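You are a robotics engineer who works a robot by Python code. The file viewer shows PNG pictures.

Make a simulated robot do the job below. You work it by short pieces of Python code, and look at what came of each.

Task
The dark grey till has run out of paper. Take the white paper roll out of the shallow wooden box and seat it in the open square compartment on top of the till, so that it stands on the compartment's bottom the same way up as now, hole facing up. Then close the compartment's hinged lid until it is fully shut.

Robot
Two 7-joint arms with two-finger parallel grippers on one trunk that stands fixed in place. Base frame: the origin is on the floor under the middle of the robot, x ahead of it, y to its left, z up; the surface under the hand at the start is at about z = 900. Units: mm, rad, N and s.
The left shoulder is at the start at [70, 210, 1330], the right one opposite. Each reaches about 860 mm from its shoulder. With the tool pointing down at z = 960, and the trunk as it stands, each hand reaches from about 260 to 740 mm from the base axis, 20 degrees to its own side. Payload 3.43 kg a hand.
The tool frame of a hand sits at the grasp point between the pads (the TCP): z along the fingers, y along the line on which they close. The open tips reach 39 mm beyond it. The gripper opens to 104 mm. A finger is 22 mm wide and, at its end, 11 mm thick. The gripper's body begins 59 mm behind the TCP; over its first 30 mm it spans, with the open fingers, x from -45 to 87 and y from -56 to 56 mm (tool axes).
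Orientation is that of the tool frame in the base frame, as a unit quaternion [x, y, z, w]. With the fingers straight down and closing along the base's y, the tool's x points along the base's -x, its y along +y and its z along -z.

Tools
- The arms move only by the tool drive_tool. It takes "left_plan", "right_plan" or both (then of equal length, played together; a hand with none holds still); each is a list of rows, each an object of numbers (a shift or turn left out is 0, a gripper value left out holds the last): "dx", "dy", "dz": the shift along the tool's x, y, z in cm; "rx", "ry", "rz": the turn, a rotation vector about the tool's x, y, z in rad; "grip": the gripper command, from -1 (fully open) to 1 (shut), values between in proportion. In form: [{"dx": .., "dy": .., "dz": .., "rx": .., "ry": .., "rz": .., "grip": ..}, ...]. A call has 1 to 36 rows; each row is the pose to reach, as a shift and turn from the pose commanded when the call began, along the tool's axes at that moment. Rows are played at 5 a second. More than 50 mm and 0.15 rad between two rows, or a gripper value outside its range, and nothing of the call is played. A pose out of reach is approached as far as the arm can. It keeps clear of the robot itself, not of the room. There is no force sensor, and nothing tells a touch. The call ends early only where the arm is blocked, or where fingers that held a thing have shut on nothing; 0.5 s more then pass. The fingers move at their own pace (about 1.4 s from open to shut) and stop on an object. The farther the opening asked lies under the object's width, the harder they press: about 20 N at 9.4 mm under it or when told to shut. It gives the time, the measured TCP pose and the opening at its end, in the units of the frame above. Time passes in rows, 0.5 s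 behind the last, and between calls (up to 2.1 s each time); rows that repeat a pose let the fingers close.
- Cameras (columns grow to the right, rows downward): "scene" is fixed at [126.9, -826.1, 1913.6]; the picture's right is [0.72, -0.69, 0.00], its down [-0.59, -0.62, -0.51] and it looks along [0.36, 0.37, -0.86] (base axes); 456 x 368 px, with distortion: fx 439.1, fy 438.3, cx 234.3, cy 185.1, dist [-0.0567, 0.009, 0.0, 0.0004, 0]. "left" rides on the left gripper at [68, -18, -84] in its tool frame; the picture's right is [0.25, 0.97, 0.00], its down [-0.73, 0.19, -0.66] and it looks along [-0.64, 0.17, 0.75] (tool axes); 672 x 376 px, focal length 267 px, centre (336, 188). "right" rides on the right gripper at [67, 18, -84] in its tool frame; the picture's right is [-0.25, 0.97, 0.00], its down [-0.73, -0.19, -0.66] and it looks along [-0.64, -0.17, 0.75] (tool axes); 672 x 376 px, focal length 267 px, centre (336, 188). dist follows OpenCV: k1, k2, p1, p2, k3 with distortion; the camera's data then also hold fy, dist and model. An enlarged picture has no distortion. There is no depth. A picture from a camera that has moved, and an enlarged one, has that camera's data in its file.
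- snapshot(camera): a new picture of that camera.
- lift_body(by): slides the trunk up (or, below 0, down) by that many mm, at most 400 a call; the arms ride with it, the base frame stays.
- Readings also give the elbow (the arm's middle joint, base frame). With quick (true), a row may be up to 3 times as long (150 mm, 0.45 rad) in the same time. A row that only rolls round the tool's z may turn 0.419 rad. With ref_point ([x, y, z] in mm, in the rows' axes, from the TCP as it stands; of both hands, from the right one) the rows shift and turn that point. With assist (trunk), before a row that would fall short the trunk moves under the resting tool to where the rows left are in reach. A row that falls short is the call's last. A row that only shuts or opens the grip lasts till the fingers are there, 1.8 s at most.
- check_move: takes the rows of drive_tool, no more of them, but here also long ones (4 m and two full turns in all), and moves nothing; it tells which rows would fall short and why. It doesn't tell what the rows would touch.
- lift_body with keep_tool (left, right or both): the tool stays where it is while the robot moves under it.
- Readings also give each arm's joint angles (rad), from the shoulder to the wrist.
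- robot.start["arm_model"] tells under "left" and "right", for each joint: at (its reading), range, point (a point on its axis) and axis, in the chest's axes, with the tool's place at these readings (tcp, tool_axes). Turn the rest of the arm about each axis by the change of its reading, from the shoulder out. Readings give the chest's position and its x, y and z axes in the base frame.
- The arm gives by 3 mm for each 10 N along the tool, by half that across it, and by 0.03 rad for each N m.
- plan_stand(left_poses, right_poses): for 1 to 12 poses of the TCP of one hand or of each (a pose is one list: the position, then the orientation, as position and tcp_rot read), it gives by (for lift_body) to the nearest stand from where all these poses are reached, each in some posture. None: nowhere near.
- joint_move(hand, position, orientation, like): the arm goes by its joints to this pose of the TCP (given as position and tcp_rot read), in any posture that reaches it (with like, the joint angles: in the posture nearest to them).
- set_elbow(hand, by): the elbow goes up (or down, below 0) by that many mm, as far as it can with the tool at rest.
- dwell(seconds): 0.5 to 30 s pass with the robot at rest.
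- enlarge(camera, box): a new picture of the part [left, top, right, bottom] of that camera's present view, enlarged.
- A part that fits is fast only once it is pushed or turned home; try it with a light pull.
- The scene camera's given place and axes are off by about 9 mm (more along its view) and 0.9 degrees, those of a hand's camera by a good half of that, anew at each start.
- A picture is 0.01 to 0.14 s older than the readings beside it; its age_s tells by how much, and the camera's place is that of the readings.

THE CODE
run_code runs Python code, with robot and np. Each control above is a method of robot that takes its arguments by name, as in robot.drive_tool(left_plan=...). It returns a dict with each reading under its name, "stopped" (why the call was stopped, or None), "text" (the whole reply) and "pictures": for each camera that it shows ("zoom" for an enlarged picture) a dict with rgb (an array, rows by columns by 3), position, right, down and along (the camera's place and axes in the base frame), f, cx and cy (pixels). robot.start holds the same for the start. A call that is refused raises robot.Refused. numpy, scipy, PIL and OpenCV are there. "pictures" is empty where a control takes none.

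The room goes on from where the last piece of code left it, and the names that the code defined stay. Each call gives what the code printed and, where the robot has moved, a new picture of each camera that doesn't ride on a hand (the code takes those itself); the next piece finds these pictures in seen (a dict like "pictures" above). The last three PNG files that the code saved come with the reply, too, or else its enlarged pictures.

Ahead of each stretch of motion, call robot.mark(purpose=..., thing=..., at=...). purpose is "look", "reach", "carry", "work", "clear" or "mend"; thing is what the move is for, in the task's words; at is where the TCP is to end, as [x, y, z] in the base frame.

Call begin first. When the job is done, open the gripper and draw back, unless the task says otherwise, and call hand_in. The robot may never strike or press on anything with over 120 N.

Request:
begin()

```text
The code runs in /workdir/runs/start0.
time_s: 0.0
left_position: [378.7, -15.7, 1413.0]
left_tcp_rot: [-0.001, 1.0, 0.001, -0.001]
left_finger_gap: 103.8
left_joint angles: [2.813, 0.033, -2.063, 1.667, -0.946, 1.192, -3.0]
left_elbow: [198.3, 193.8, 1662.1]
right_position: [344.5, -376.1, 1400.3]
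right_tcp_rot: [-0.001, 1.0, 0.0, 0.001]
right_finger_gap: 104.0
right_joint angles: [0.005, 2.548, 0.33, 1.871, -1.442, 1.011, 2.117]
right_elbow: [96.3, -401.1, 1628.6]
trunk travel left (down, up): [-825.0, 115.0]
chest position: [4.4, -1.7, 1329.3]
chest axes: [[1.0, 0.0, -0.0024], [0.0, 1.0, 0.0016], [0.0024, -0.0016, 1.0]]
at 0 s; pictures: scene
```

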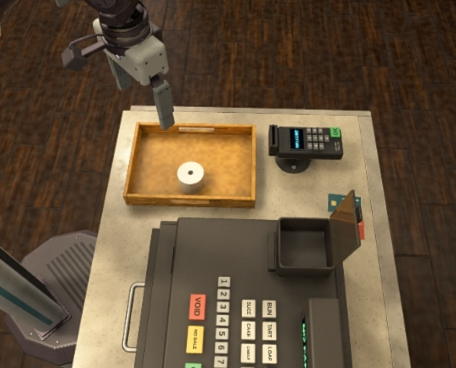

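```python
from PIL import Image
import json
print(robot.start.keys())
for k,v in robot.start.items():
    if k not in('pictures',): print(k, v)
def save(p,name,scale=1):
    im=Image.fromarray(p['rgb'].astype(np.uint8))
    if scale!=1: im=im.resize((int(im.width*scale),int(im.height*scale)),Image.LANCZOS)
    im.save(name)
def info(p): return {k:(np.round(v,4).tolist() if not isinstance(v,str) else v) for k,v in p.items() if k!='rgb'}
S0=robot.snapshot(camera='scene')['pictures']['scene']
L0=robot.snapshot(camera='left')['pictures']['left']
R0=robot.snapshot(camera='right')['pictures']['right']
for p in (S0,L0,R0): print(info(p))
save(S0,'s0.png',2);save(L0,'l0.png',1.5);save(R0,'r0.png',1.5)
```

```text
dict_keys(['stopped', 'text', 'time_s', 'left_position', 'left_tcp_rot', 'left_finger_gap', 'left_joint angles', 'left_elbow', 'right_position', 'right_tcp_rot', 'right_finger_gap', 'right_joint angles', 'right_elbow', 'trunk travel left (down, up)', 'chest position', 'chest axes', 'pictures', 'arm_model'])
stopped None
text time_s: 0.0
left_position: [378.7, -15.7, 1413.0]
left_tcp_rot: [-0.001, 1.0, 0.001, -0.001]
left_finger_gap: 103.8
left_joint angles: [2.813, 0.033, -2.063, 1.667, -0.946, 1.192, -3.0]
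left_elbow: [198.3, 193.8, 1662.1]
right_position: [344.5, -376.1, 1400.3]
right_tcp_rot: [-0.001, 1.0, 0.0, 0.001]
right_finger_gap: 104.0
right_joint angles: [0.005, 2.548, 0.33, 1.871, -1.442, 1.011, 2.117]
right_elbow: [96.3, -401.1, 1628.6]
trunk travel left (down, up): [-825.0, 115.0]
chest position: [4.4, -1.7, 1329.3]
chest axes: [[1.0, 0.0, -0.0024], [0.0, 1.0, 0.0016], [0.0024, -0.0016, 1.0]]
time_s 0.0
left_position [378.7, -15.7, 1413.0]
left_tcp_rot [-0.001, 1.0, 0.001, -0.001]
left_finger_gap 103.8
left_joint angles [2.813, 0.033, -2.063, 1.667, -0.946, 1.192, -3.0]
left_elbow [198.3, 193.8, 1662.1]
right_position [344.5, -376.1, 1400.3]
right_tcp_rot [-0.001, 1.0, 0.0, 0.001]
right_finger_gap 104.0
right_joint angles [0.005, 2.548, 0.33, 1.871, -1.442, 1.011, 2.117]
right_elbow [96.3, -401.1, 1628.6]
trunk travel left (down, up) [-825.0, 115.0]
chest position [4.4, -1.7, 1329.3]
chest axes [[1.0, 0.0, -0.0024], [0.0, 1.0, 0.0016], [0.0024, -0.0016, 1.0]]
arm_model {'left': {'at': [2.81295, 0.03351, -2.06368, 1.66749, -0.94597, 1.19154, -3.00022], 'range': [[-1.15192, 2.96706], [-0.40143, 2.56563], [-2.56563, 2.56563], [0.03491, 2.51327], [-1.46608, 1.46608], [-2.00713, 2.00713], [-3.00197, 3.00197]], 'point': [[66.8, 140.9, 0.2], [66.8, 211.6, 0.1], [100.9, 215.3, 100.9], [194.4, 197.3, 332.6], [300.1, -0.5, 313.2], [369.9, -10.5, 285.5], [370.1, -10.6, 230.5]], 'axis': [[0.0, -1.0, 0.0016], [-0.9473, 0.0005, 0.3204], [-0.3203, -0.035, -0.9467], [0.8295, 0.4724, -0.2981], [-0.363, 0.0502, -0.9304], [0.1409, 0.99, -0.0015], [-0.0038, 0.0021, 1.0]], 'slides': [False, False, False, False, False, False, False], 'tcp': [370.7, -10.9, 86.0], 'tool_axes': [[-1.0, 0.0, -0.0038], [0.0, 1.0, -0.0021], [0.0038, -0.0021, -1.0]]}, 'right': {'at': [0.00559, 2.54888, 0.32917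, 1.87082, -1.44112, 1.00967, 2.11656], 'range': [[-1.15192, 2.96706], [-0.40143, 2.56563], [-2.56563, 2.56563], [0.03491, 2.51327], [-1.46608, 1.46608], [-2.00713, 2.00713], [-3.00197, 3.00197]], 'point': [[66.8, -136.8, 0.6], [66.8, -207.5, 0.7], [66.1, -266.8, 89.2], [93.1, -397.2, 301.3], [303.2, -317.0, 312.3], [336.7, -371.9, 272.2], [336.9, -372.0, 217.2]], 'axis': [[0.0, -1.0, 0.0016], [-1.0, 0.0, -0.008], [-0.0066, -0.5573, 0.8303], [-0.3275, 0.7857, 0.5248], [0.2729, -0.4531, 0.8487], [0.8547, 0.5192, 0.0024], [0.004, -0.0019, -1.0]], 'slides': [False, False, False, False, False, False, False], 'tcp': [337.4, -372.3, 72.7], 'tool_axes': [[-1.0, -0.0002, -0.004], [-0.0002, 1.0, -0.0019], [0.004, -0.0019, -1.0]]}}
{'position': [126.9, -826.1, 1913.6], 'right': [0.7229, -0.6909, 0.0], 'down': [-0.5926, -0.62, -0.5142], 'along': [0.3553, 0.3717, -0.8577], 'f': 439.1, 'cx': 234.3, 'cy': 185.1, 'fy': 438.3, 'dist': [-0.0567, 0.009, 0.0, 0.0004, 0.0], 'model': 'radial', 'age_s': 0.031}
{'position': [311.5, -32.0, 1497.7], 'right': [-0.2524, 0.9676, 0.0006], 'down': [0.7303, 0.19, 0.6562], 'along': [0.6348, 0.1661, -0.7546], 'f': 266.7, 'cx': 336.0, 'cy': 188.0, 'age_s': 0.049}
{'position': [277.6, -358.3, 1482.8], 'right': [0.2516, 0.9678, -0.0006], 'down': [0.7302, -0.1895, 0.6564], 'along': [0.6352, -0.1657, -0.7544], 'f': 266.7, 'cx': 336.0, 'cy': 188.0, 'age_s': 0.053}
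at 0 s; pictures: s0.png, l0.png, r0.png
```

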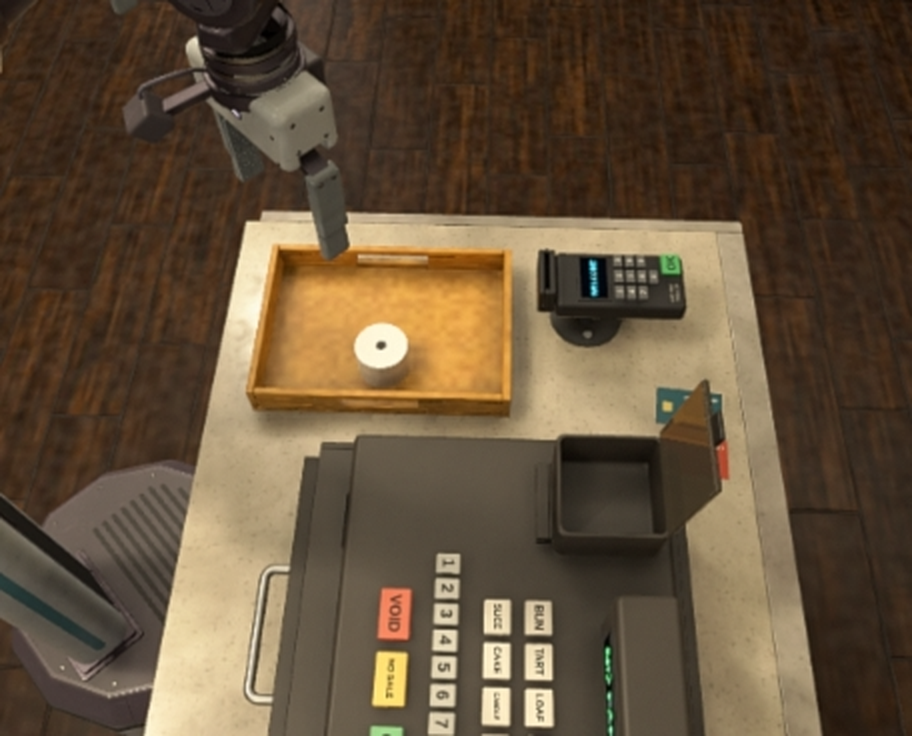

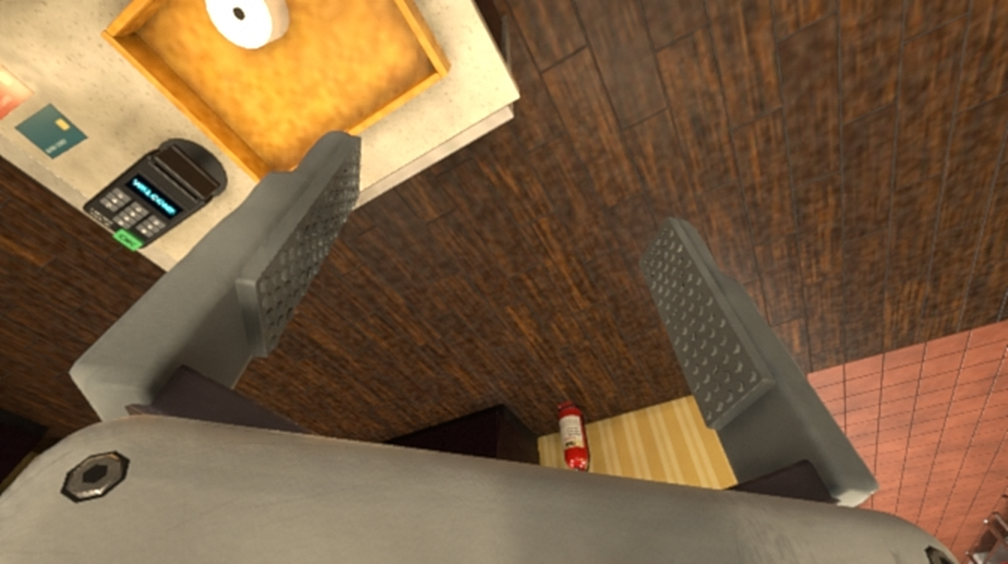

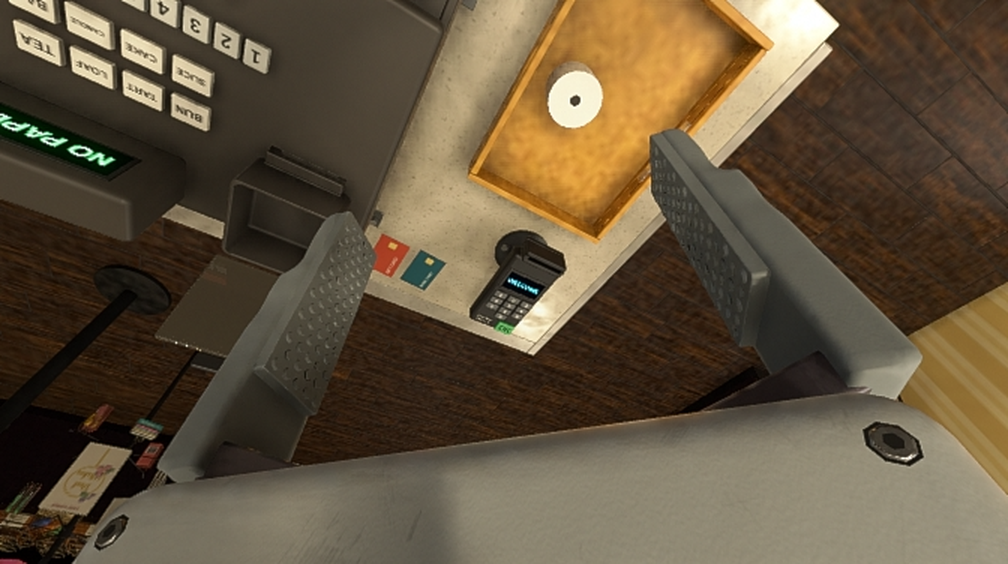

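```python
def zoom(cam,box):
    return robot.enlarge(camera=cam,box=box)['pictures']['zoom']
Z1=zoom('scene',[260,180,380,290]); print(info(Z1),Z1['rgb'].shape)
Z2=zoom('scene',[150,140,230,210]); print(info(Z2),Z2['rgb'].shape)
Z3=zoom('right',[90,80,270,260]); print(info(Z3),Z3['rgb'].shape)
save(Z1,'z1.png');save(Z2,'z2.png');save(Z3,'z3.png')
```

```text
{'position': [126.9, -826.1, 1913.6], 'right': [0.7229, -0.6909, 0.0], 'down': [-0.5926, -0.62, -0.5142], 'along': [0.3553, 0.3717, -0.8577], 'f': 1471.0, 'cx': -61.4, 'cy': 17.1, 'age_s': 0.031} (373, 456, 3)
{'position': [126.9, -826.1, 1913.6], 'right': [0.7229, -0.6909, 0.0], 'down': [-0.5926, -0.62, -0.5142], 'along': [0.3553, 0.3717, -0.8577], 'f': 2326.1, 'cx': 463.2, 'cy': 239.9, 'age_s': 0.031} (373, 456, 3)
{'position': [277.6, -358.3, 1482.8], 'right': [0.2516, 0.9678, -0.0006], 'down': [0.7302, -0.1895, 0.6564], 'along': [0.6352, -0.1657, -0.7544], 'f': 557.1, 'cx': 661.9, 'cy': 225.6, 'age_s': 0.053} (376, 672, 3)
at 0 s; pictures: z1.png, z2.png, z3.png
```

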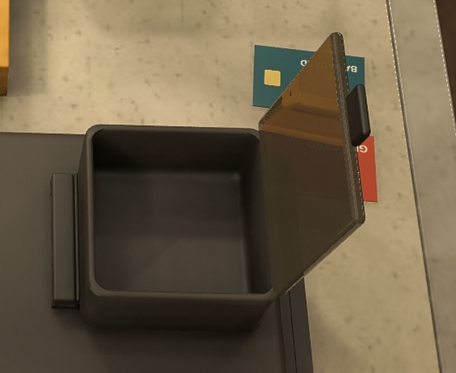

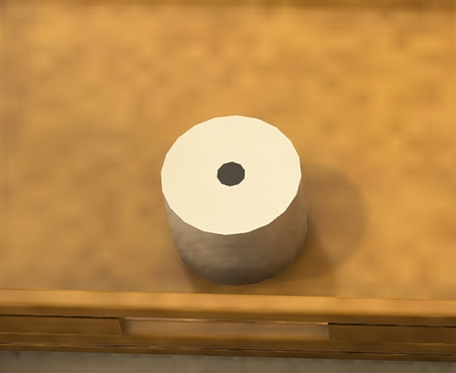

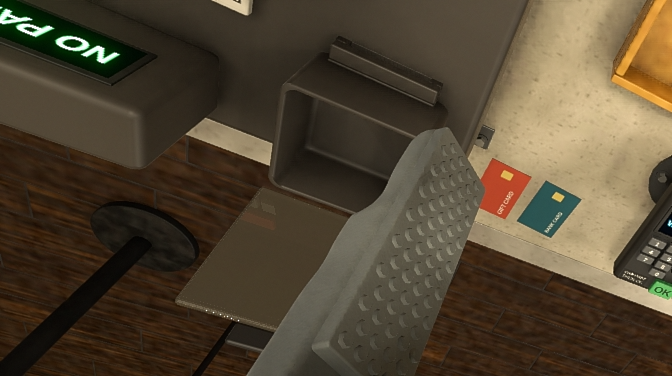

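```python
import cv2
from scipy.spatial.transform import Rotation as Rot
def ray(p,u,v):
    if 'dist' in p and p['dist'] is not None:
        K=np.array([[p['f'],0,p['cx']],[0,p.get('fy',p['f']),p['cy']],[0,0,1]])
        x,y=cv2.undistortPoints(np.array([[[u,v]]],float),K,np.array(p['dist'],float))[0,0]
    else:
        x=(u-p['cx'])/p['f']; y=(v-p['cy'])/p['f']
    d=np.array(p['along'])+x*np.array(p['right'])+y*np.array(p['down'])
    return np.array(p['position'],float), d/np.linalg.norm(d)
def proj(p,X):
    d=np.array(X,float)-np.array(p['position'])
    z=d@np.array(p['along']); x=d@np.array(p['right'])/z; y=d@np.array(p['down'])/z
    if 'dist' in p:
        k1,k2,p1,p2,k3=p['dist']; r2=x*x+y*y; s=1+k1*r2+k2*r2*r2
        x,y=x*s+2*p1*x*y+p2*(r2+2*x*x), y*s+p1*(r2+2*y*y)+2*p2*x*y
    return np.array([p['cx']+p['f']*x,p['cy']+p.get('fy',p['f'])*y])
def tri(*obs):
    A=np.zeros((3,3));b=np.zeros(3);rs=[]
    for p,u,v in obs:
        o,d=ray(p,u,v);M=np.eye(3)-np.outer(d,d);A+=M;b+=M@o;rs.append((o,M))
    X=np.linalg.solve(A,b)
    return X.round(1),[round(float(np.linalg.norm(M@(X-o))),1) for o,M in rs]
def onz(p,u,v,z):
    o,d=ray(p,u,v);return o+d*(z-o[2])/d[2]
Z4=zoom('right',[340,25,430,100]);Z5=zoom('left',[120,0,220,55])
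print(info(Z4),info(Z5))
save(Z4,'z4.png');save(Z5,'z5.png');save(Z1,'z1.png',2.5)
```

```text
{'position': [277.6, -358.3, 1482.8], 'right': [0.2516, 0.9678, -0.0006], 'down': [0.7302, -0.1895, 0.6564], 'along': [0.6352, -0.1657, -0.7544], 'f': 1337.0, 'cx': 90.3, 'cy': 817.2, 'age_s': 0.053} {'position': [311.5, -32.0, 1497.7], 'right': [-0.2524, 0.9676, 0.0006], 'down': [0.7303, 0.19, 0.6562], 'along': [0.6348, 0.1661, -0.7546], 'f': 1792.2, 'cx': 1451.5, 'cy': 1263.4, 'age_s': 0.049}
at 0 s; pictures: z4.png, z5.png, z1.png
```

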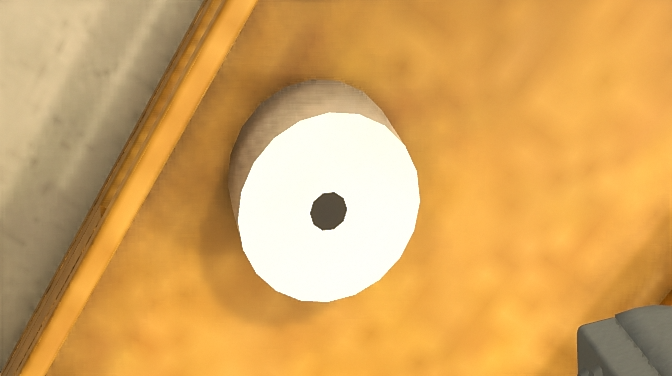

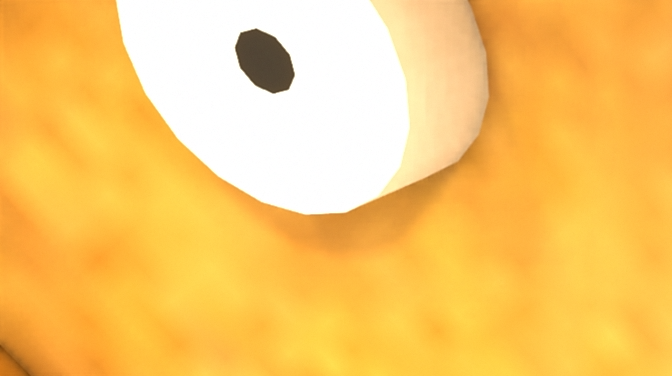

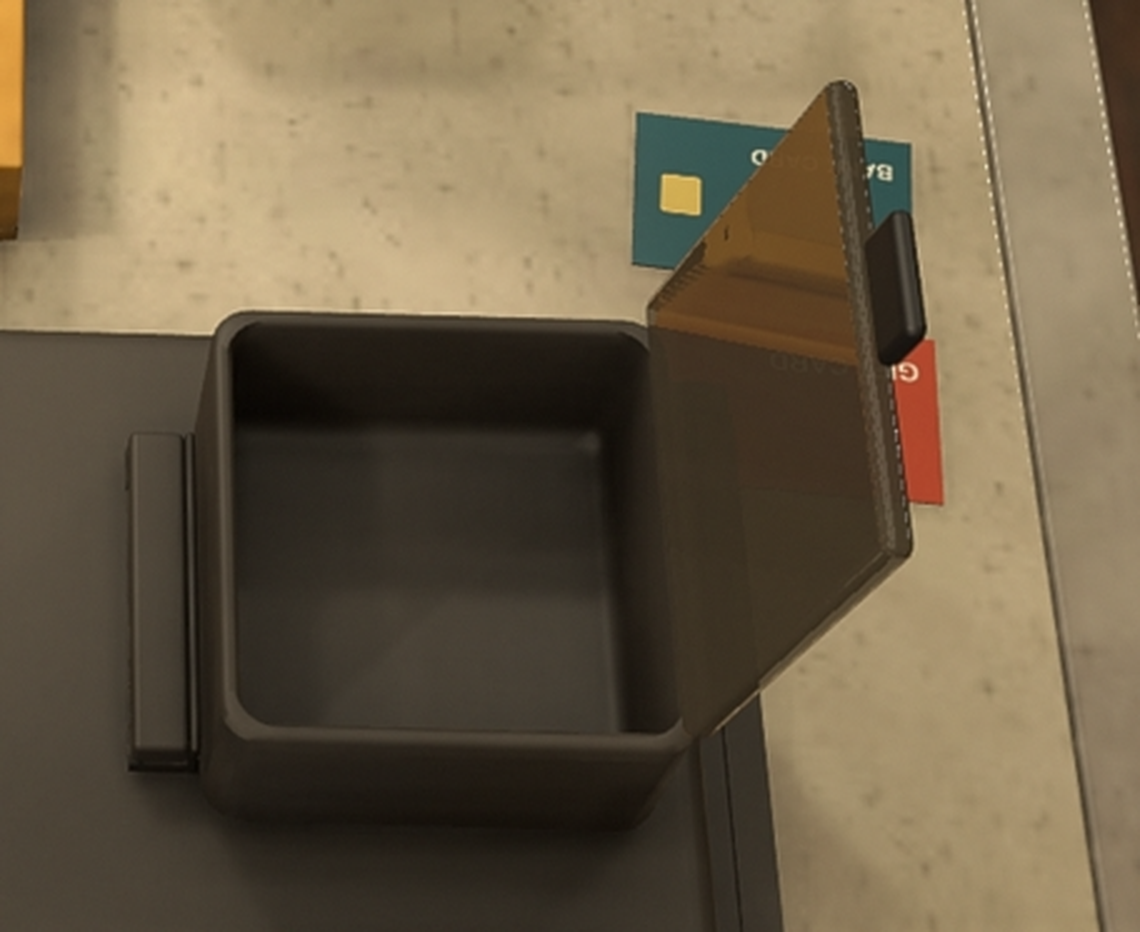

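```python
print('roll',tri((Z2,231,174),(Z4,328.5,211),(Z5,265,61)))
print('roll S-R',tri((Z2,231,174),(Z4,328.5,211)))
print('roll L-R',tri((Z5,265,61),(Z4,328.5,211)))
print('roll L-S',tri((Z5,265,61),(Z2,231,174)))
Z6=zoom('right',[135,85,255,205]); Z7=zoom('right',[90,160,190,265]); Z8=zoom('scene',[115,115,265,220])
save(Z6,'z6.png',2);save(Z7,'z7.png',2);save(Z8,'z8.png',2.5)
```

```text
roll (array([ 457.9, -308.4,  954.7]), [9.6, 5.9, 5.0])
roll S-R (array([ 455.7, -313.2,  968.3]), [7.1, 7.1])
roll L-R (array([ 456.1, -310.9,  944.1]), [0.1, 0.1])
roll L-S (array([ 460. , -306.3,  956.3]), [7.0, 7.0])
at 0 s; pictures: z6.png, z7.png, z8.png
```

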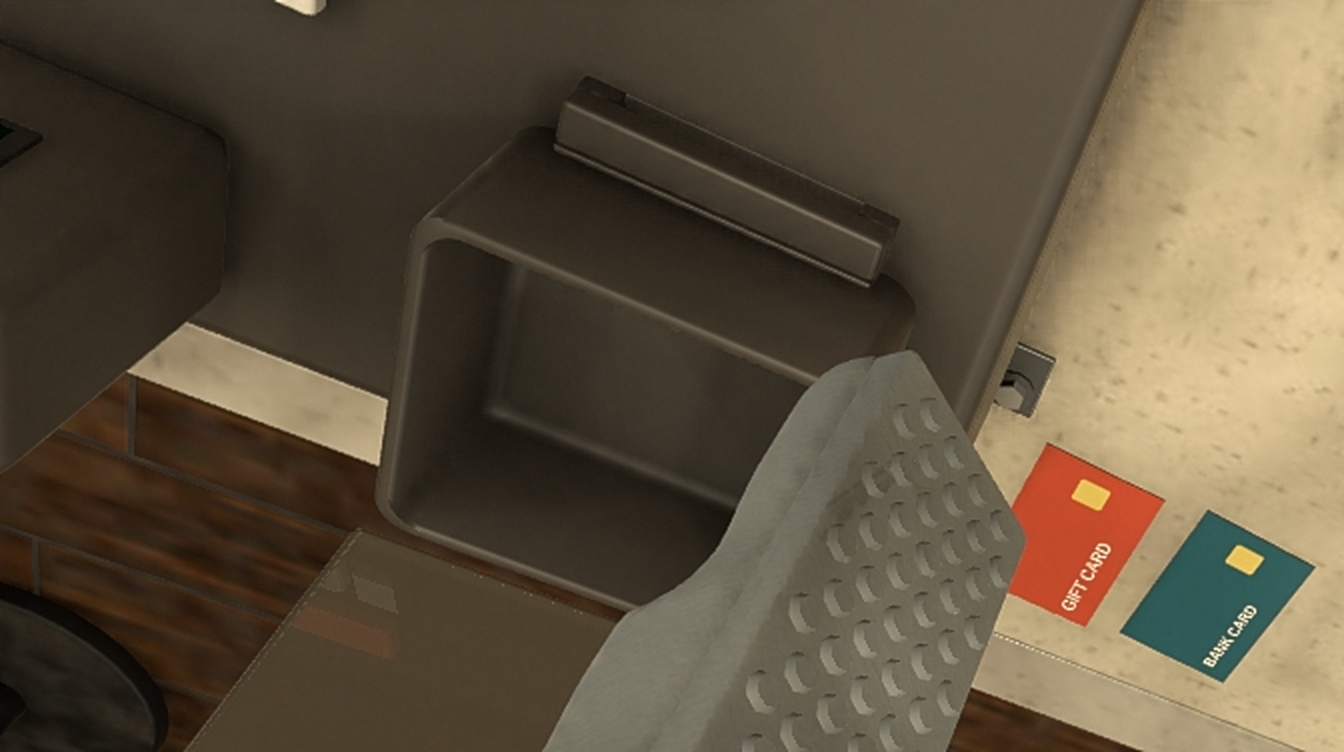

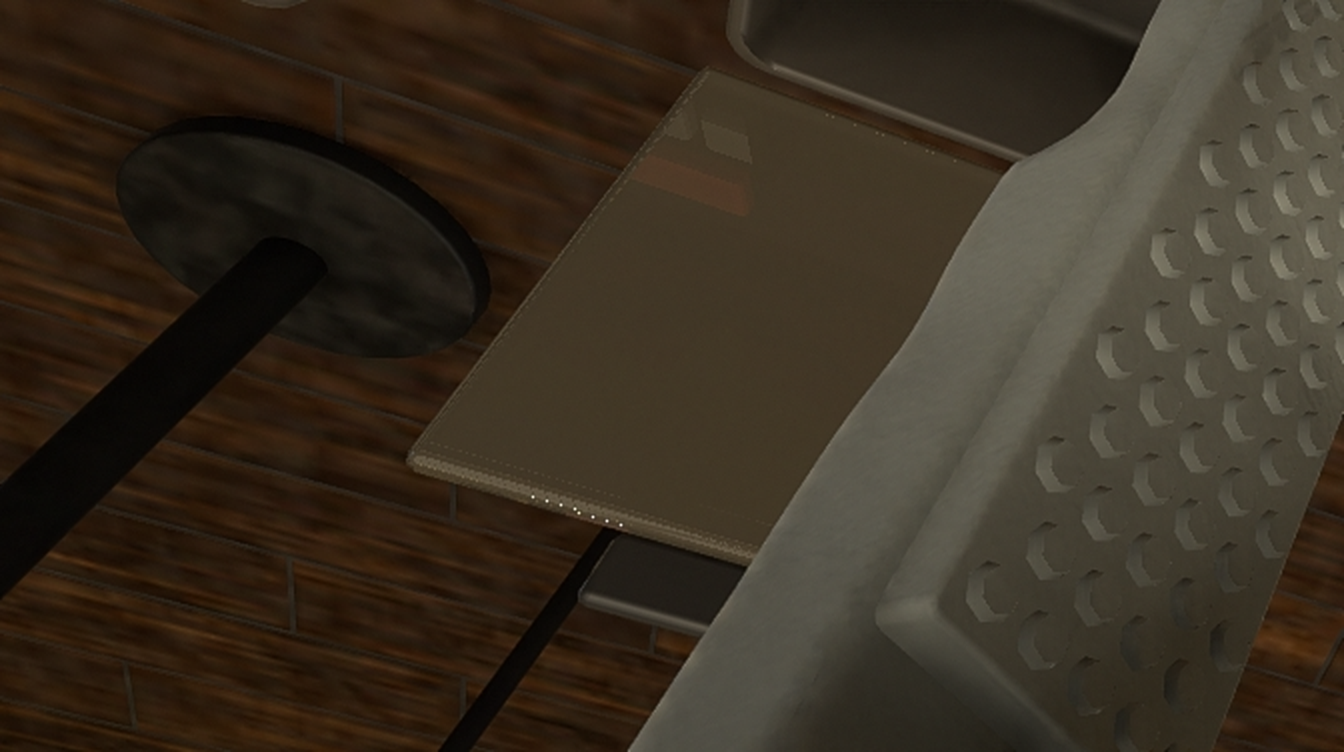

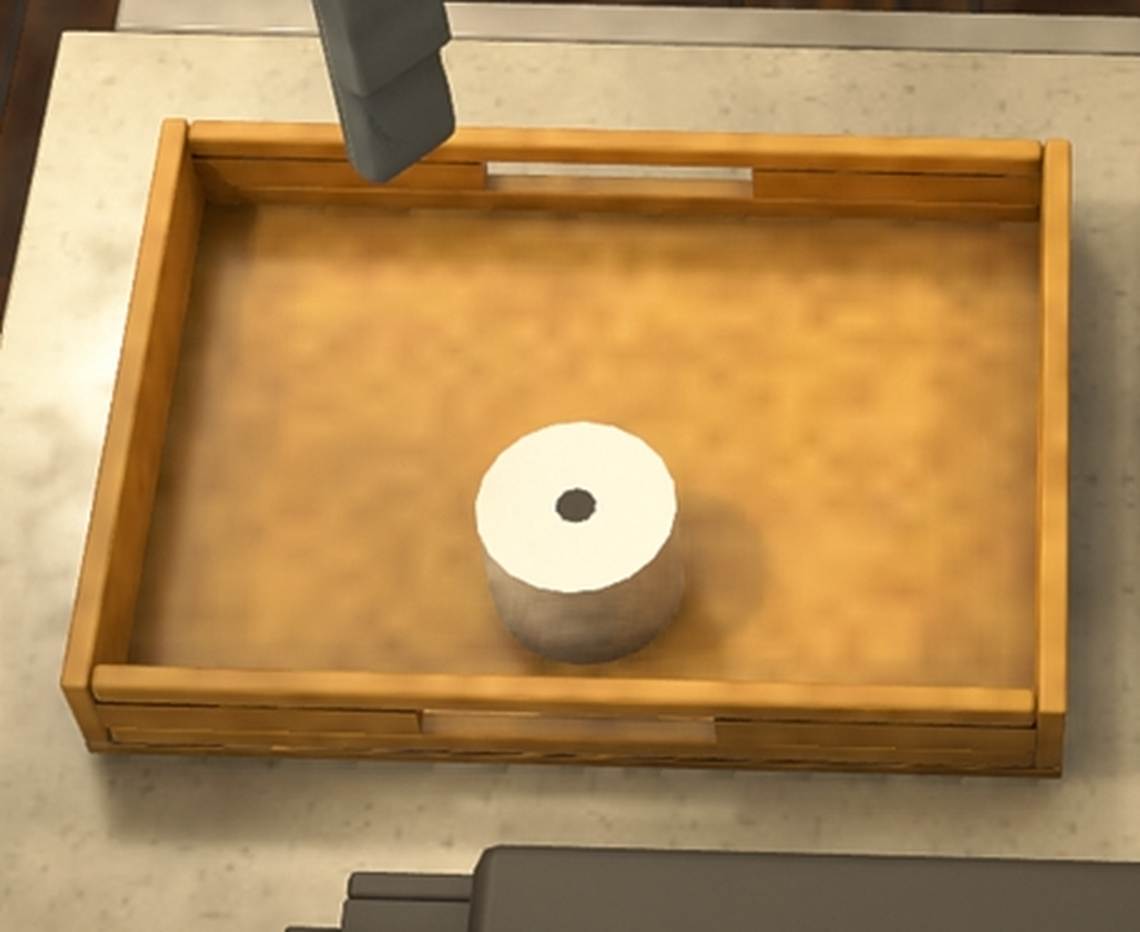

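```python
ZA=zoom('right',[290,0,570,245]); ZB=zoom('left',[0,0,360,200]); ZC=zoom('scene',[255,100,385,225])
save(ZA,'za.png',2);save(ZB,'zb.png',2);save(ZC,'zc.png',2.5)
```

```text
at 0 s; pictures: za.png, zb.png, zc.png
```

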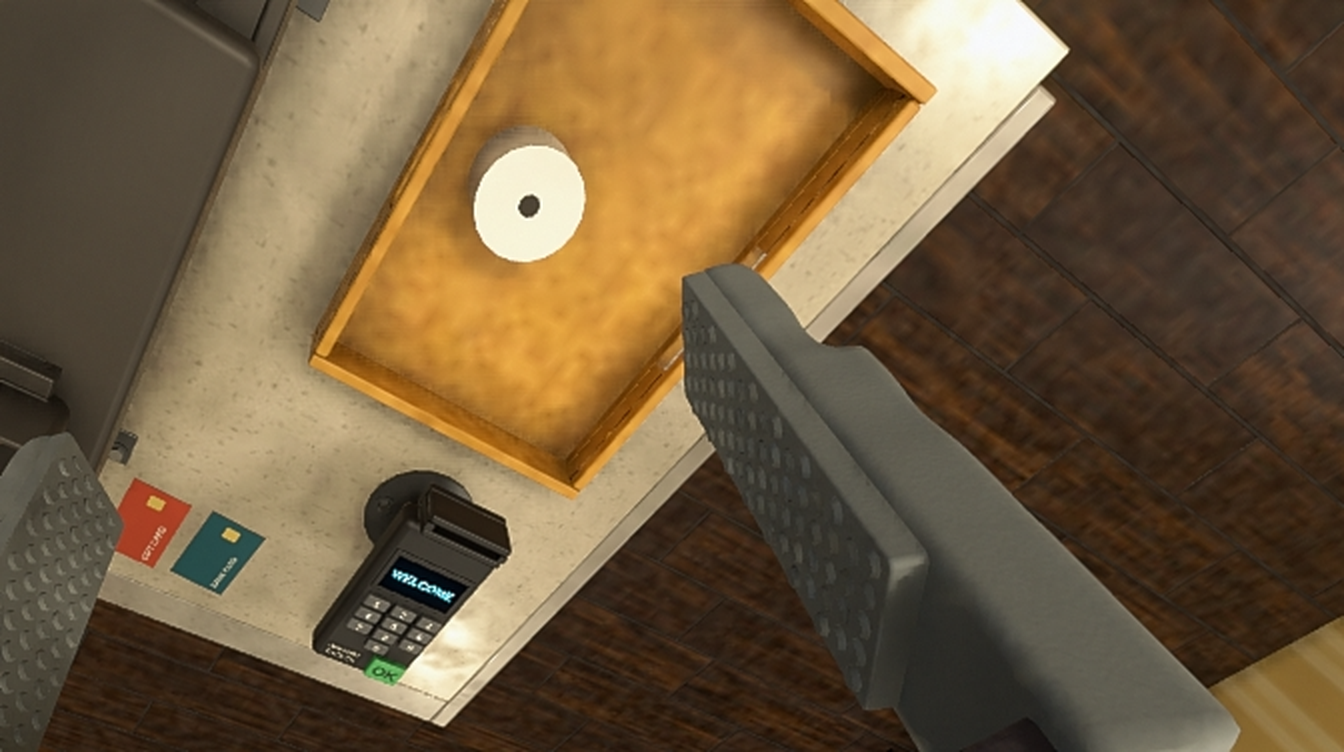

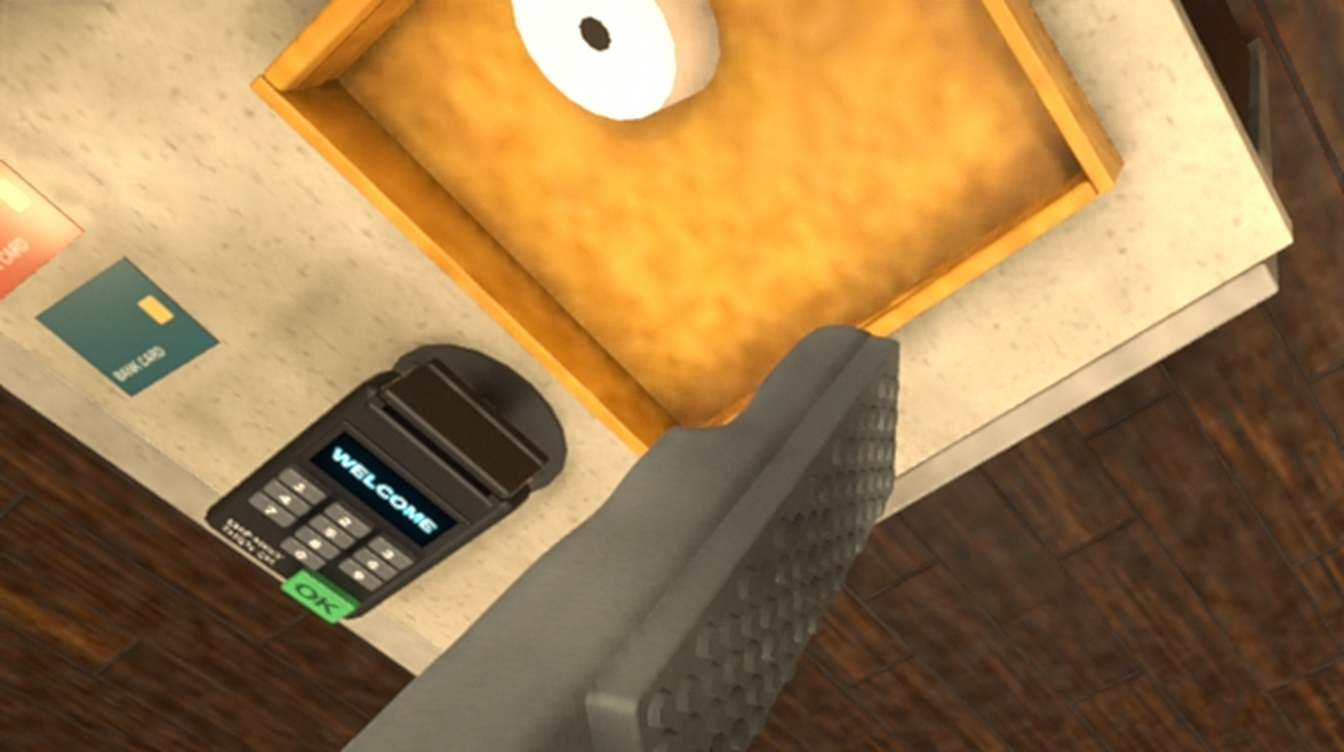

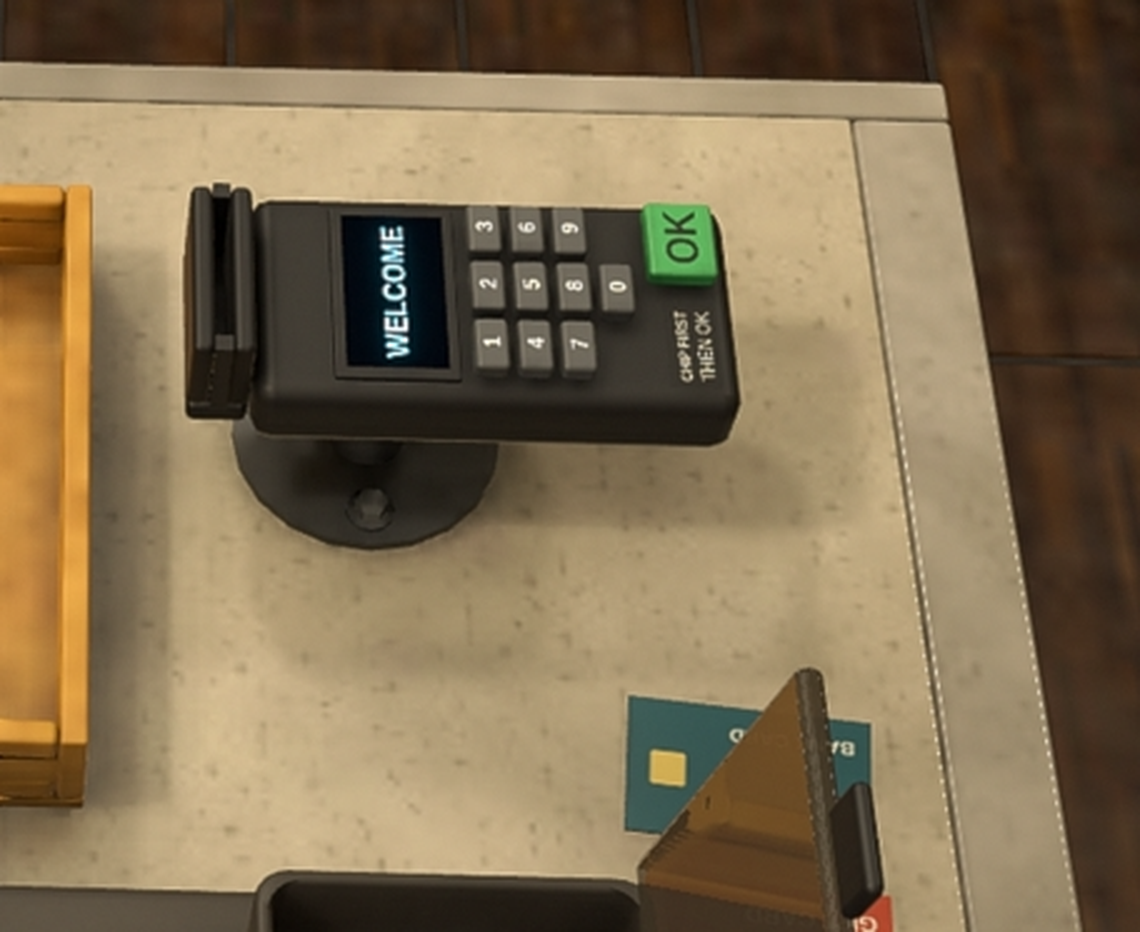

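```python
ZD=zoom('right',[0,0,200,170]); ZE=zoom('scene',[195,260,355,368]); ZF=zoom('scene',[50,0,210,140])
save(ZD,'zd.png',2);save(ZE,'ze.png',2.5);save(ZF,'zf.png',2.5)
```

```text
at 0 s; pictures: zd.png, ze.png, zf.png
```

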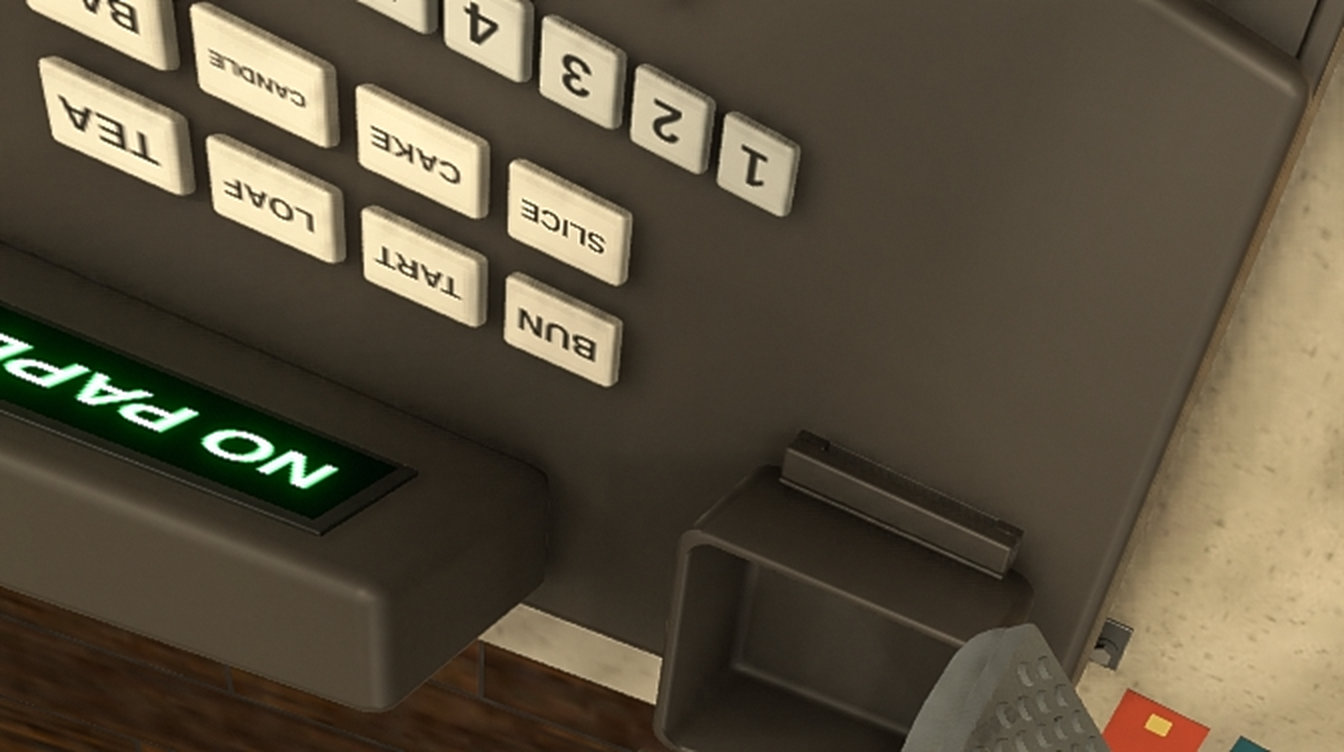

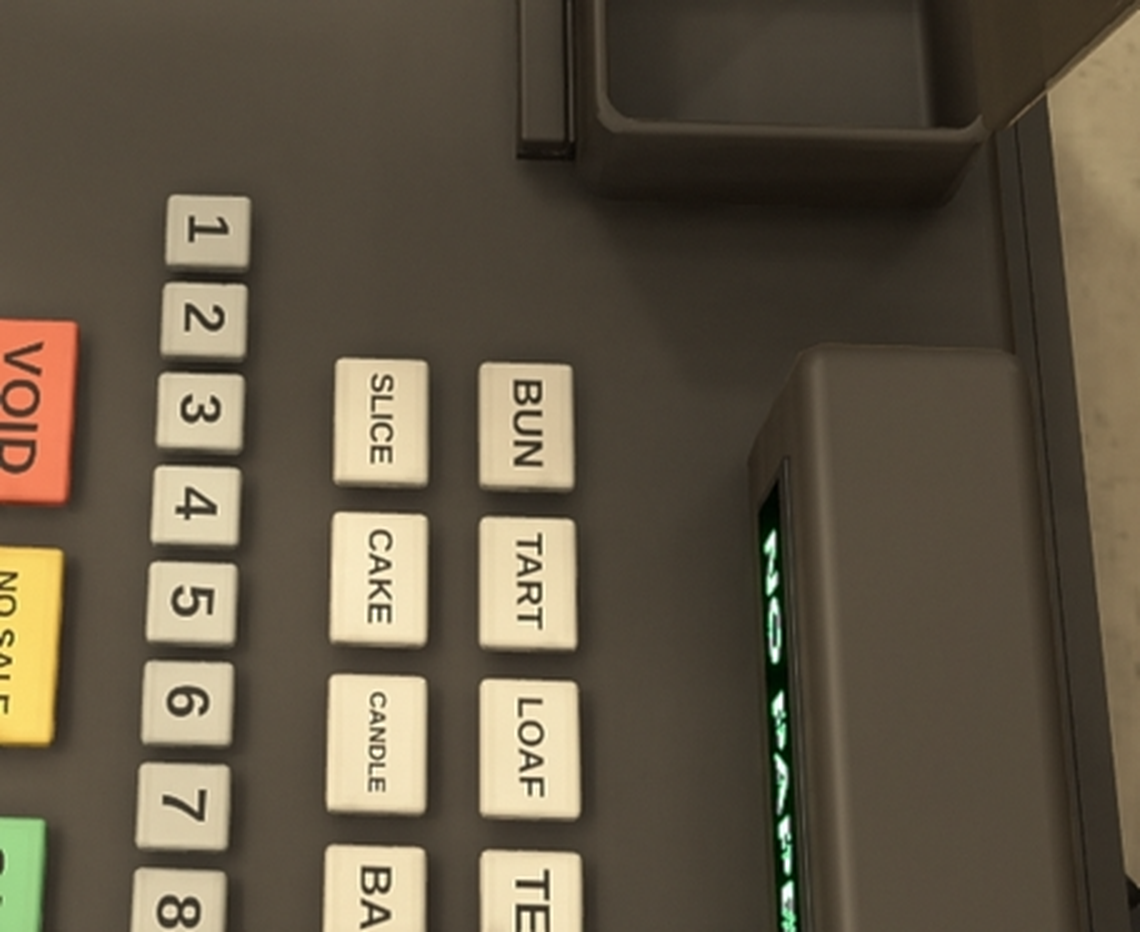

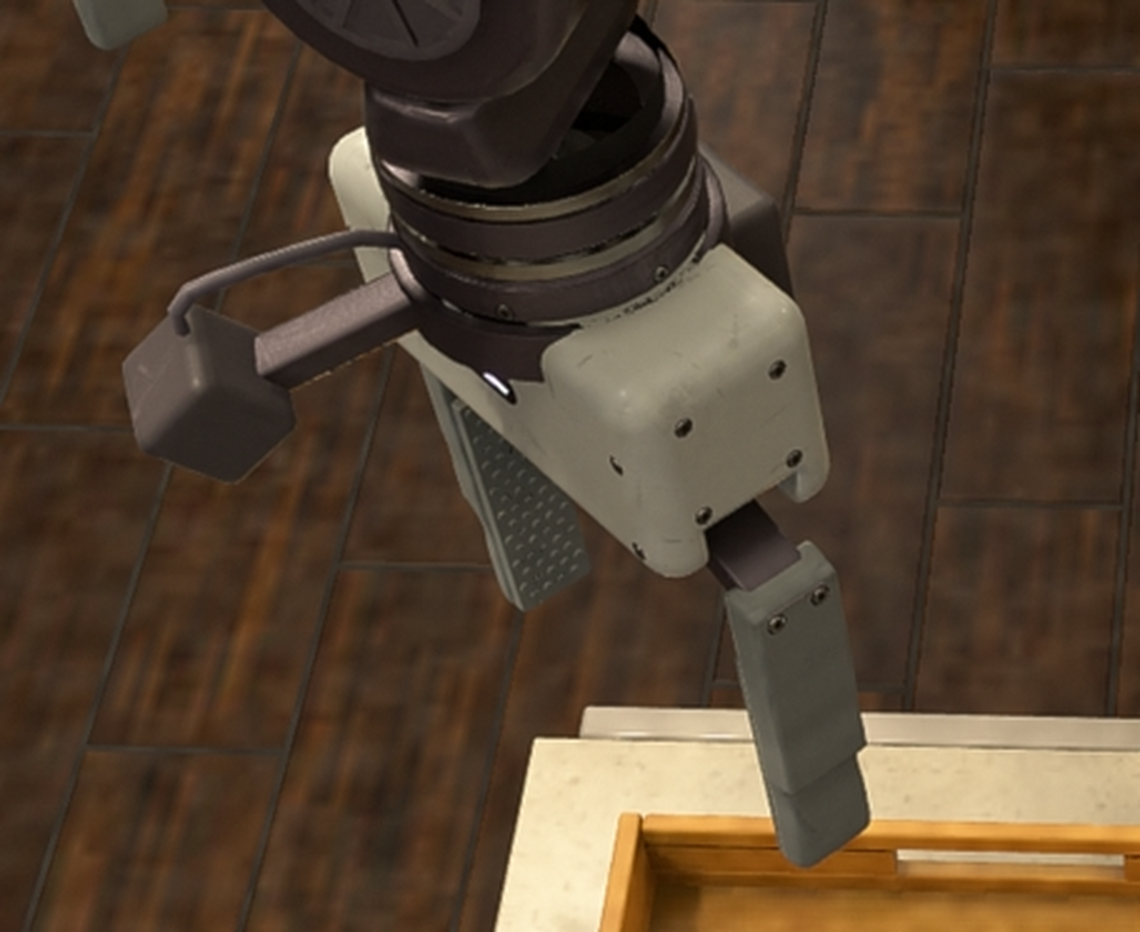

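```python
from scipy.optimize import least_squares
OBS=[]
def ob(name,cam,p,s,u,v): OBS.append((name,cam,p,u/s,v/s))
ob('roll','S',Z2,1,231,174);ob('roll','R',Z4,1,328.5,211);ob('roll','L',Z5,1,265,61)
# tray top outer corners
ob('t_fl','S',Z8,2.5,164,119);ob('t_fl','R',ZA,2,936,93);ob('t_fl','L',ZB,2,1115,184)
ob('t_bl','S',Z8,2.5,1071,141);ob('t_bl','R',ZA,2,575,499)
ob('t_br','S',Z8,2.5,1066,712);ob('t_br','R',ZA,2,309,364);ob('t_br','L',ZB,2,251,86)
ob('c_fl','S',Z8,2.5,62,32);ob('c_fl','R',ZA,2,1069,50);ob('c_fl','L',ZB,2,1293,241)
ob('k1','S',Z1,2.5,637,112);ob('k1','R',Z6,2,1316,566);ob('k1','L',ZB,2,219,342)
ob('k2','S',Z1,2.5,632,264);ob('k2','R',Z6,2,1208,510);ob('k2','L',ZB,2,125,257)
ob('k3','S',Z1,2.5,911,143);ob('k3','R',Z6,2,1223,683);ob('k3','L',ZB,2,132,397)
ob('k4','R',Z6,2,1120,632);ob('k4','L',ZB,2,36,318)
ob('chip','S',Z1,2.5,681,194);ob('chip','R',Z6,2,1243,560);ob('chip','L',ZB,2,155.5,310)
ob('ok','S',ZC,2.5,681,238);ob('ok','R',ZA,2,383,673);ob('ok','L',ZB,2,316,600)
ob('p1','S',ZC,2.5,492,342);ob('p1','R',ZA,2,377,605);ob('p1','L',ZB,2,300,487)
ob('p9','S',ZC,2.5,570,228);ob('p9','R',ZA,2,410,648);ob('p9','L',ZB,2,359,575)
for n,a,b in [('n1',(209,228),(755,168)),('n2',(204,318),(668,122)),('n3',(201,409),(577,75)),('n4',(196,503),(481,24)),('bun',(528,423),(558,334)),('slice',(382,419),(564,226)),('tart',(529,581),(418,271)),('cake',(379,577),(416,155)),('loaf',(531,748),(269,204)),('candle',(377,742),(258,78))]:
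    ob(n,'S',ZE,2.5,*a);ob(n,'R',ZD,2,*b)
def corr(p,c):
    Rm=np.array([p['right'],p['down'],p['along']],float).T
    U,_,Vt=np.linalg.svd(Rm);Rm=U@Vt
    q=dict(p);q['position']=np.array(p['position'])+Rm@c[:3]
    R2=Rm@Rot.from_rotvec(c[3:]).as_matrix()
    q['right'],q['down'],q['along']=R2.T
    return q
def solve(extra,verbose=True):
    names=sorted({o[0] for o in OBS})
    X0=[]
    for n in names:
        os_=[(o[2],o[3],o[4]) for o in OBS if o[0]==n]
        X0.append(tri(*os_)[0] if len(os_)>1 else onz(*os_[0],1050))
    def unpack(x):
        C={k:x[6*i:6*i+6] for i,k in enumerate('SRL')}
        P={n:x[18+3*i:21+3*i] for i,n in enumerate(names)}
        return C,P
    def res(x):
        C,P=unpack(x);r=[]
        r+=list(C['S']/np.array([5,5,8,.009,.009,.009]))
        for k in 'RL': r+=list(C[k]/np.array([3,3,4,.005,.005,.005]))
        cache={}
        for n,cam,p,u,v in OBS:
            if id(p) not in cache: cache[id(p)]=corr(p,C[cam])
            r+=list((proj(cache[id(p)],P[n])-[u,v])/(p['f']*(0.0006 if cam=='S' else 0.0015)))
        r+=extra(C,P)
        return np.array(r)
    s=least_squares(res,np.r_[np.zeros(18),np.ravel(X0)],x_scale='jac')
    C,P=unpack(s.x)
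    cov=np.linalg.pinv(s.jac.T@s.jac);sd=np.sqrt(np.diag(cov))
    if verbose:
        print('cost',s.cost,len(s.fun)-len(s.x))
        for k in C: print(k,C[k].round(4))
        for i,n in enumerate(names): print(n,P[n].round(1),sd[18+3*i:21+3*i].round(1))
        for i,o in enumerate(OBS):
            e=s.fun[18+2*i:20+2*i]
            if np.abs(e).max()>2: print('bad',o[0],o[1],e.round(1))
    return C,P
def extra(C,P):
    r=[]
    for g in (['t_fl','t_bl','t_br'],['c_fl','k1','k2','k3','k4','chip'],['n1','n2','n3','n4'],['bun','tart','loaf'],['slice','cake','candle']):
        m=np.mean([P[n][2] for n in g]); r+=[(P[n][2]-m)/0.7 for n in g]
    return r
C,P=solve(extra)
print(np.linalg.norm(P['k1']-P['k2']),np.linalg.norm(P['k1']-P['k3']))
```

```text
cost 14.119013953169441 64
S [-1.2867  3.1995 -2.7018 -0.0062 -0.0038 -0.0043]
R [ 1.5814e+00  9.9500e-01 -2.7504e+00 -1.0000e-03 -1.8000e-03  1.2100e-02]
L [-1.2846 -0.4829  2.9099  0.003   0.0063 -0.0089]
bun [ 328.8 -709.7 1051.3] [3.  4.4 5.1]
c_fl [473.3  33.3 892.9] [3.7 4.  6.8]
cake [ 269.8 -711.1 1051.3] [3.  4.4 5.1]
candle [ 239.8 -740.9 1051.2] [3.1 4.6 5.1]
chip [ 689.6 -609.8  893.3] [5.  4.3 6.7]
k1 [ 702.  -580.7  893.2] [5.1 4.1 6.7]
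k2 [ 660.  -614.7  892.8] [4.8 4.3 6.7]
k3 [ 756.7 -647.9  893.2] [5.6 4.7 6.8]
k4 [ 714.3 -681.6  893. ] [5.4 5.  6.8]
loaf [ 268.6 -769.9 1051.2] [3.1 4.9 5.1]
n1 [ 302.  -607.9 1051.6] [2.9 3.7 5. ]
n2 [ 283.4 -626.1 1051.5] [2.9 3.8 5. ]
n3 [ 265.3 -644.5 1051.6] [2.9 3.9 5. ]
n4 [ 246.7 -662.5 1051.7] [2.9 4.  5. ]
ok [ 803.2 -495.7  992.3] [5.6 3.7 5.8]
p1 [ 720.3 -479.4  992.1] [5.  3.4 5.7]
p9 [ 777.7 -465.4  992. ] [5.4 3.5 5.8]
roll [ 457.3 -307.4  949. ] [3.3 2.5 5.8]
slice [ 300.1 -681.1 1051.3] [3.  4.2 5. ]
t_bl [ 698.9 -305.3  938.1] [5.  2.9 6.1]
t_br [ 526.9 -476.4  938.3] [3.8 3.2 6. ]
t_fl [460.2 -66.8 938.5] [3.4 3.2 6.1]
tart [ 298.6 -739.7 1051.4] [3.  4.6 5.1]
54.03753570002897 86.59457552273116
at 0 s; pictures: none, as the robot has not moved
```

```python
A=np.array([1,-1,0])/2**.5; B=np.array([1,1,0])/2**.5; UP=np.array([0,0,1.])
def ab(X): return np.array([X@A,X@B,X[2]]).round(1)
def W(a,b,z): return a*A+b*B+z*UP
z1=corr(Z1,C['S']);z6=corr(Z6,C['R']);z7=corr(Z7,C['R']);z2=corr(Z2,C['S']);z4=corr(Z4,C['R']);ze=corr(ZE,C['S']);zd=corr(ZD,C['R'])
def T(n,p,s,u,v,q,t,x,y):
    X,e=tri((p,u/s,v/s),(q,x/t,y/t));print(n,X,ab(X),e);return X
T('rim front-right outer',z1,2.5,232,732,z6,2,423,222)
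T('rim front-right inner',z1,2.5,247,717,z6,2,437,241)
T('rim back-right inner',z1,2.5,675,727,z6,2,399,517)
T('lid top right',z1,2.5,903,553,z7,2,410,462)
T('lid bottom right',z1,2.5,695,742,z7,2,706,68)
T('tab right top',z1,2.5,918,340,z7,2,583,598)
T('display top front-left',ze,2.5,808,352,zd,2,375,597)
T('display top back-left',ze,2.5,1012,357,zd,2,382,706)
for n in P: print(n,ab(P[n]))
# roll diameter
for (u,v) in [(161.5,178),(301,172),(236,115.5),(226,234.5)]:
    print(np.linalg.norm(onz(z2,u,v,949)-P['roll']))
for (u,v) in [(238,218),(419.5,203),(338,112.5),(322,302)]:
    print(np.linalg.norm(onz(z4,u,v,949)-P['roll']))
```

```text
rim front-right outer [ 389.7 -674.6 1103.9] [ 752.6 -201.5 1103.9] [0.4, 0.4]
rim front-right inner [ 394.8 -674.5 1104.2] [ 756.1 -197.8 1104.2] [0.5, 0.5]
rim back-right inner [ 464.9 -743.9 1103.6] [ 854.8 -197.3 1103.6] [0.4, 0.4]
lid top right [ 476.2 -764.1 1222.5] [ 877.  -203.6 1222.5] [0.0, 0.0]
lid bottom right [ 461.9 -750.1 1111.5] [ 857.  -203.8 1111.5] [0.1, 0.1]
tab right top [ 507.3 -738.4 1239. ] [ 880.8 -163.4 1239. ] [0.4, 0.4]
display top front-left [ 371.6 -758.1 1140.8] [ 798.8 -273.3 1140.8] [0.1, 0.1]
display top back-left [ 407.9 -794.2 1139.8] [ 850.  -273.2 1139.8] [0.3, 0.3]
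bun [ 734.3 -269.4 1051.3]
c_fl [311.1 358.2 892.9]
cake [ 693.6 -312.  1051.3]
candle [ 693.5 -354.3 1051.2]
chip [918.8  56.5 893.3]
k1 [907.   85.7 893.2]
k2 [901.3  32.  892.8]
k3 [993.2  76.9 893.2]
k4 [987.   23.2 893. ]
loaf [ 734.3 -354.5 1051.2]
n1 [ 643.4 -216.3 1051.6]
n2 [ 643.1 -242.3 1051.5]
n3 [ 643.3 -268.1 1051.6]
n4 [ 642.9 -294.  1051.7]
ok [918.4 217.4 992.3]
p1 [848.3 170.3 992.1]
p9 [879.  220.8 992. ]
roll [540.8 106.  949. ]
slice [ 693.8 -269.4 1051.3]
t_bl [710.1 278.3 938.1]
t_br [709.5  35.7 938.3]
t_fl [372.6 278.2 938.5]
tart [ 734.2 -312.  1051.4]
34.098282117507864
34.207994045784574
34.585742855691585
34.343735337129885
34.8040415480991
34.148283775705316
34.3304725912863
34.420349713374236
at 0 s; pictures: none, as the robot has not moved
```

```python
zr=1104
for n,(u,v) in dict(front_in=(234,520),front_out=(220,520),left_in=(440,327),left_out=(440,314),right_in=(450,730),right_out=(450,744),back_in=(665,520)).items():
    print(n,ab(onz(z1,u/2.5,v/2.5,zr)))
for n,(u,v) in dict(front_in=(640,311),front_out=(640,297),right_in=(412,380),right_out=(392,380),back_in=(520,565),back_out=(520,573)).items():
    print('R',n,ab(onz(z6,u/2,v/2,zr)))
# floor edges : intersect with wall planes
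def onplane(p,u,v,n,c):
    o,d=ray(p,u,v);return o+d*(c-o@n)/(d@n)
print('floor back-right corner (R)',ab(onplane(z6,486/2,416/2,A,857)),ab(onplane(z6,486/2,416/2,B,-200)))
print('floor back-left corner (S)',ab(onplane(z1,606/2.5,426/2.5,A,857)),ab(onplane(z1,606/2.5,426/2.5,B,-96)))
print('outer bottom right (S)',ab(onplane(z1,430/2.5,823/2.5,B,-204)))
print('lid top left', ab(onz(z1,842/2.5,84/2.5,1222.5)), 'tab left',ab(onz(z1,901/2.5,214/2.5,1239)))
# roll bottom
from PIL import ImageDraw
def overlay(p,curves,name,s=2):
    im=Image.fromarray(p['rgb'].astype(np.uint8)); im=im.resize((int(im.width*s),int(im.height*s)),Image.LANCZOS)
    d=ImageDraw.Draw(im)
    for pts,col in curves:
        uv=[tuple(proj(p,X)*s) for X in pts]; d.line(uv,fill=col,width=1)
    im.save(name)
def circ(c,r,z): return [np.array([c[0]+r*np.cos(t),c[1]+r*np.sin(t),z]) for t in np.linspace(0,2*np.pi,60)]
cs=[(circ(P['roll'],34.4,z),col) for z,col in[(949,'red'),(904,'blue'),(899,'green')]]
overlay(z2,cs,'o1.png',2.5)
def sq(a0,a1,b0,b1,z): return [W(a0,b0,z),W(a1,b0,z),W(a1,b1,z),W(a0,b1,z),W(a0,b0,z)]
cs=[(sq(753.5,857.5,-200,-96,z),col) for z,col in[(1104,'red'),(1050,'yellow')]]
overlay(z1,cs,'o2.png',2.5);overlay(z6,cs,'o3.png',2)
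```

```text
front_in [ 754.1 -149.  1104. ]
front_out [ 750.7 -149.1 1104. ]
left_in [ 805.7  -96.6 1104. ]
left_out [ 805.9  -93.  1104. ]
right_in [ 802.5 -199.9 1104. ]
right_out [ 802.3 -203.2 1104. ]
back_in [ 856.4 -146.1 1104. ]
R front_in [ 752.5 -150.1 1104. ]
R front_out [ 748.2 -150.9 1104. ]
R right_in [ 803.8 -198.6 1104. ]
R right_out [ 806.4 -203.2 1104. ]
R back_in [ 856.3 -164.8 1104. ]
R back_out [ 859.5 -164.4 1104. ]
floor back-right corner (R) [ 857.  -197.7 1050. ] [ 863.8 -200.  1042.8]
floor back-left corner (S) [ 857.   -94.2 1044.1] [ 856.2  -96.  1048. ]
outer bottom right (S) [ 804.9 -204.  1050.8]
lid top left [ 876.6  -94.3 1222.5] tab left [ 880.6 -134.8 1239. ]
at 0 s; pictures: o1.png, o2.png, o3.png
```

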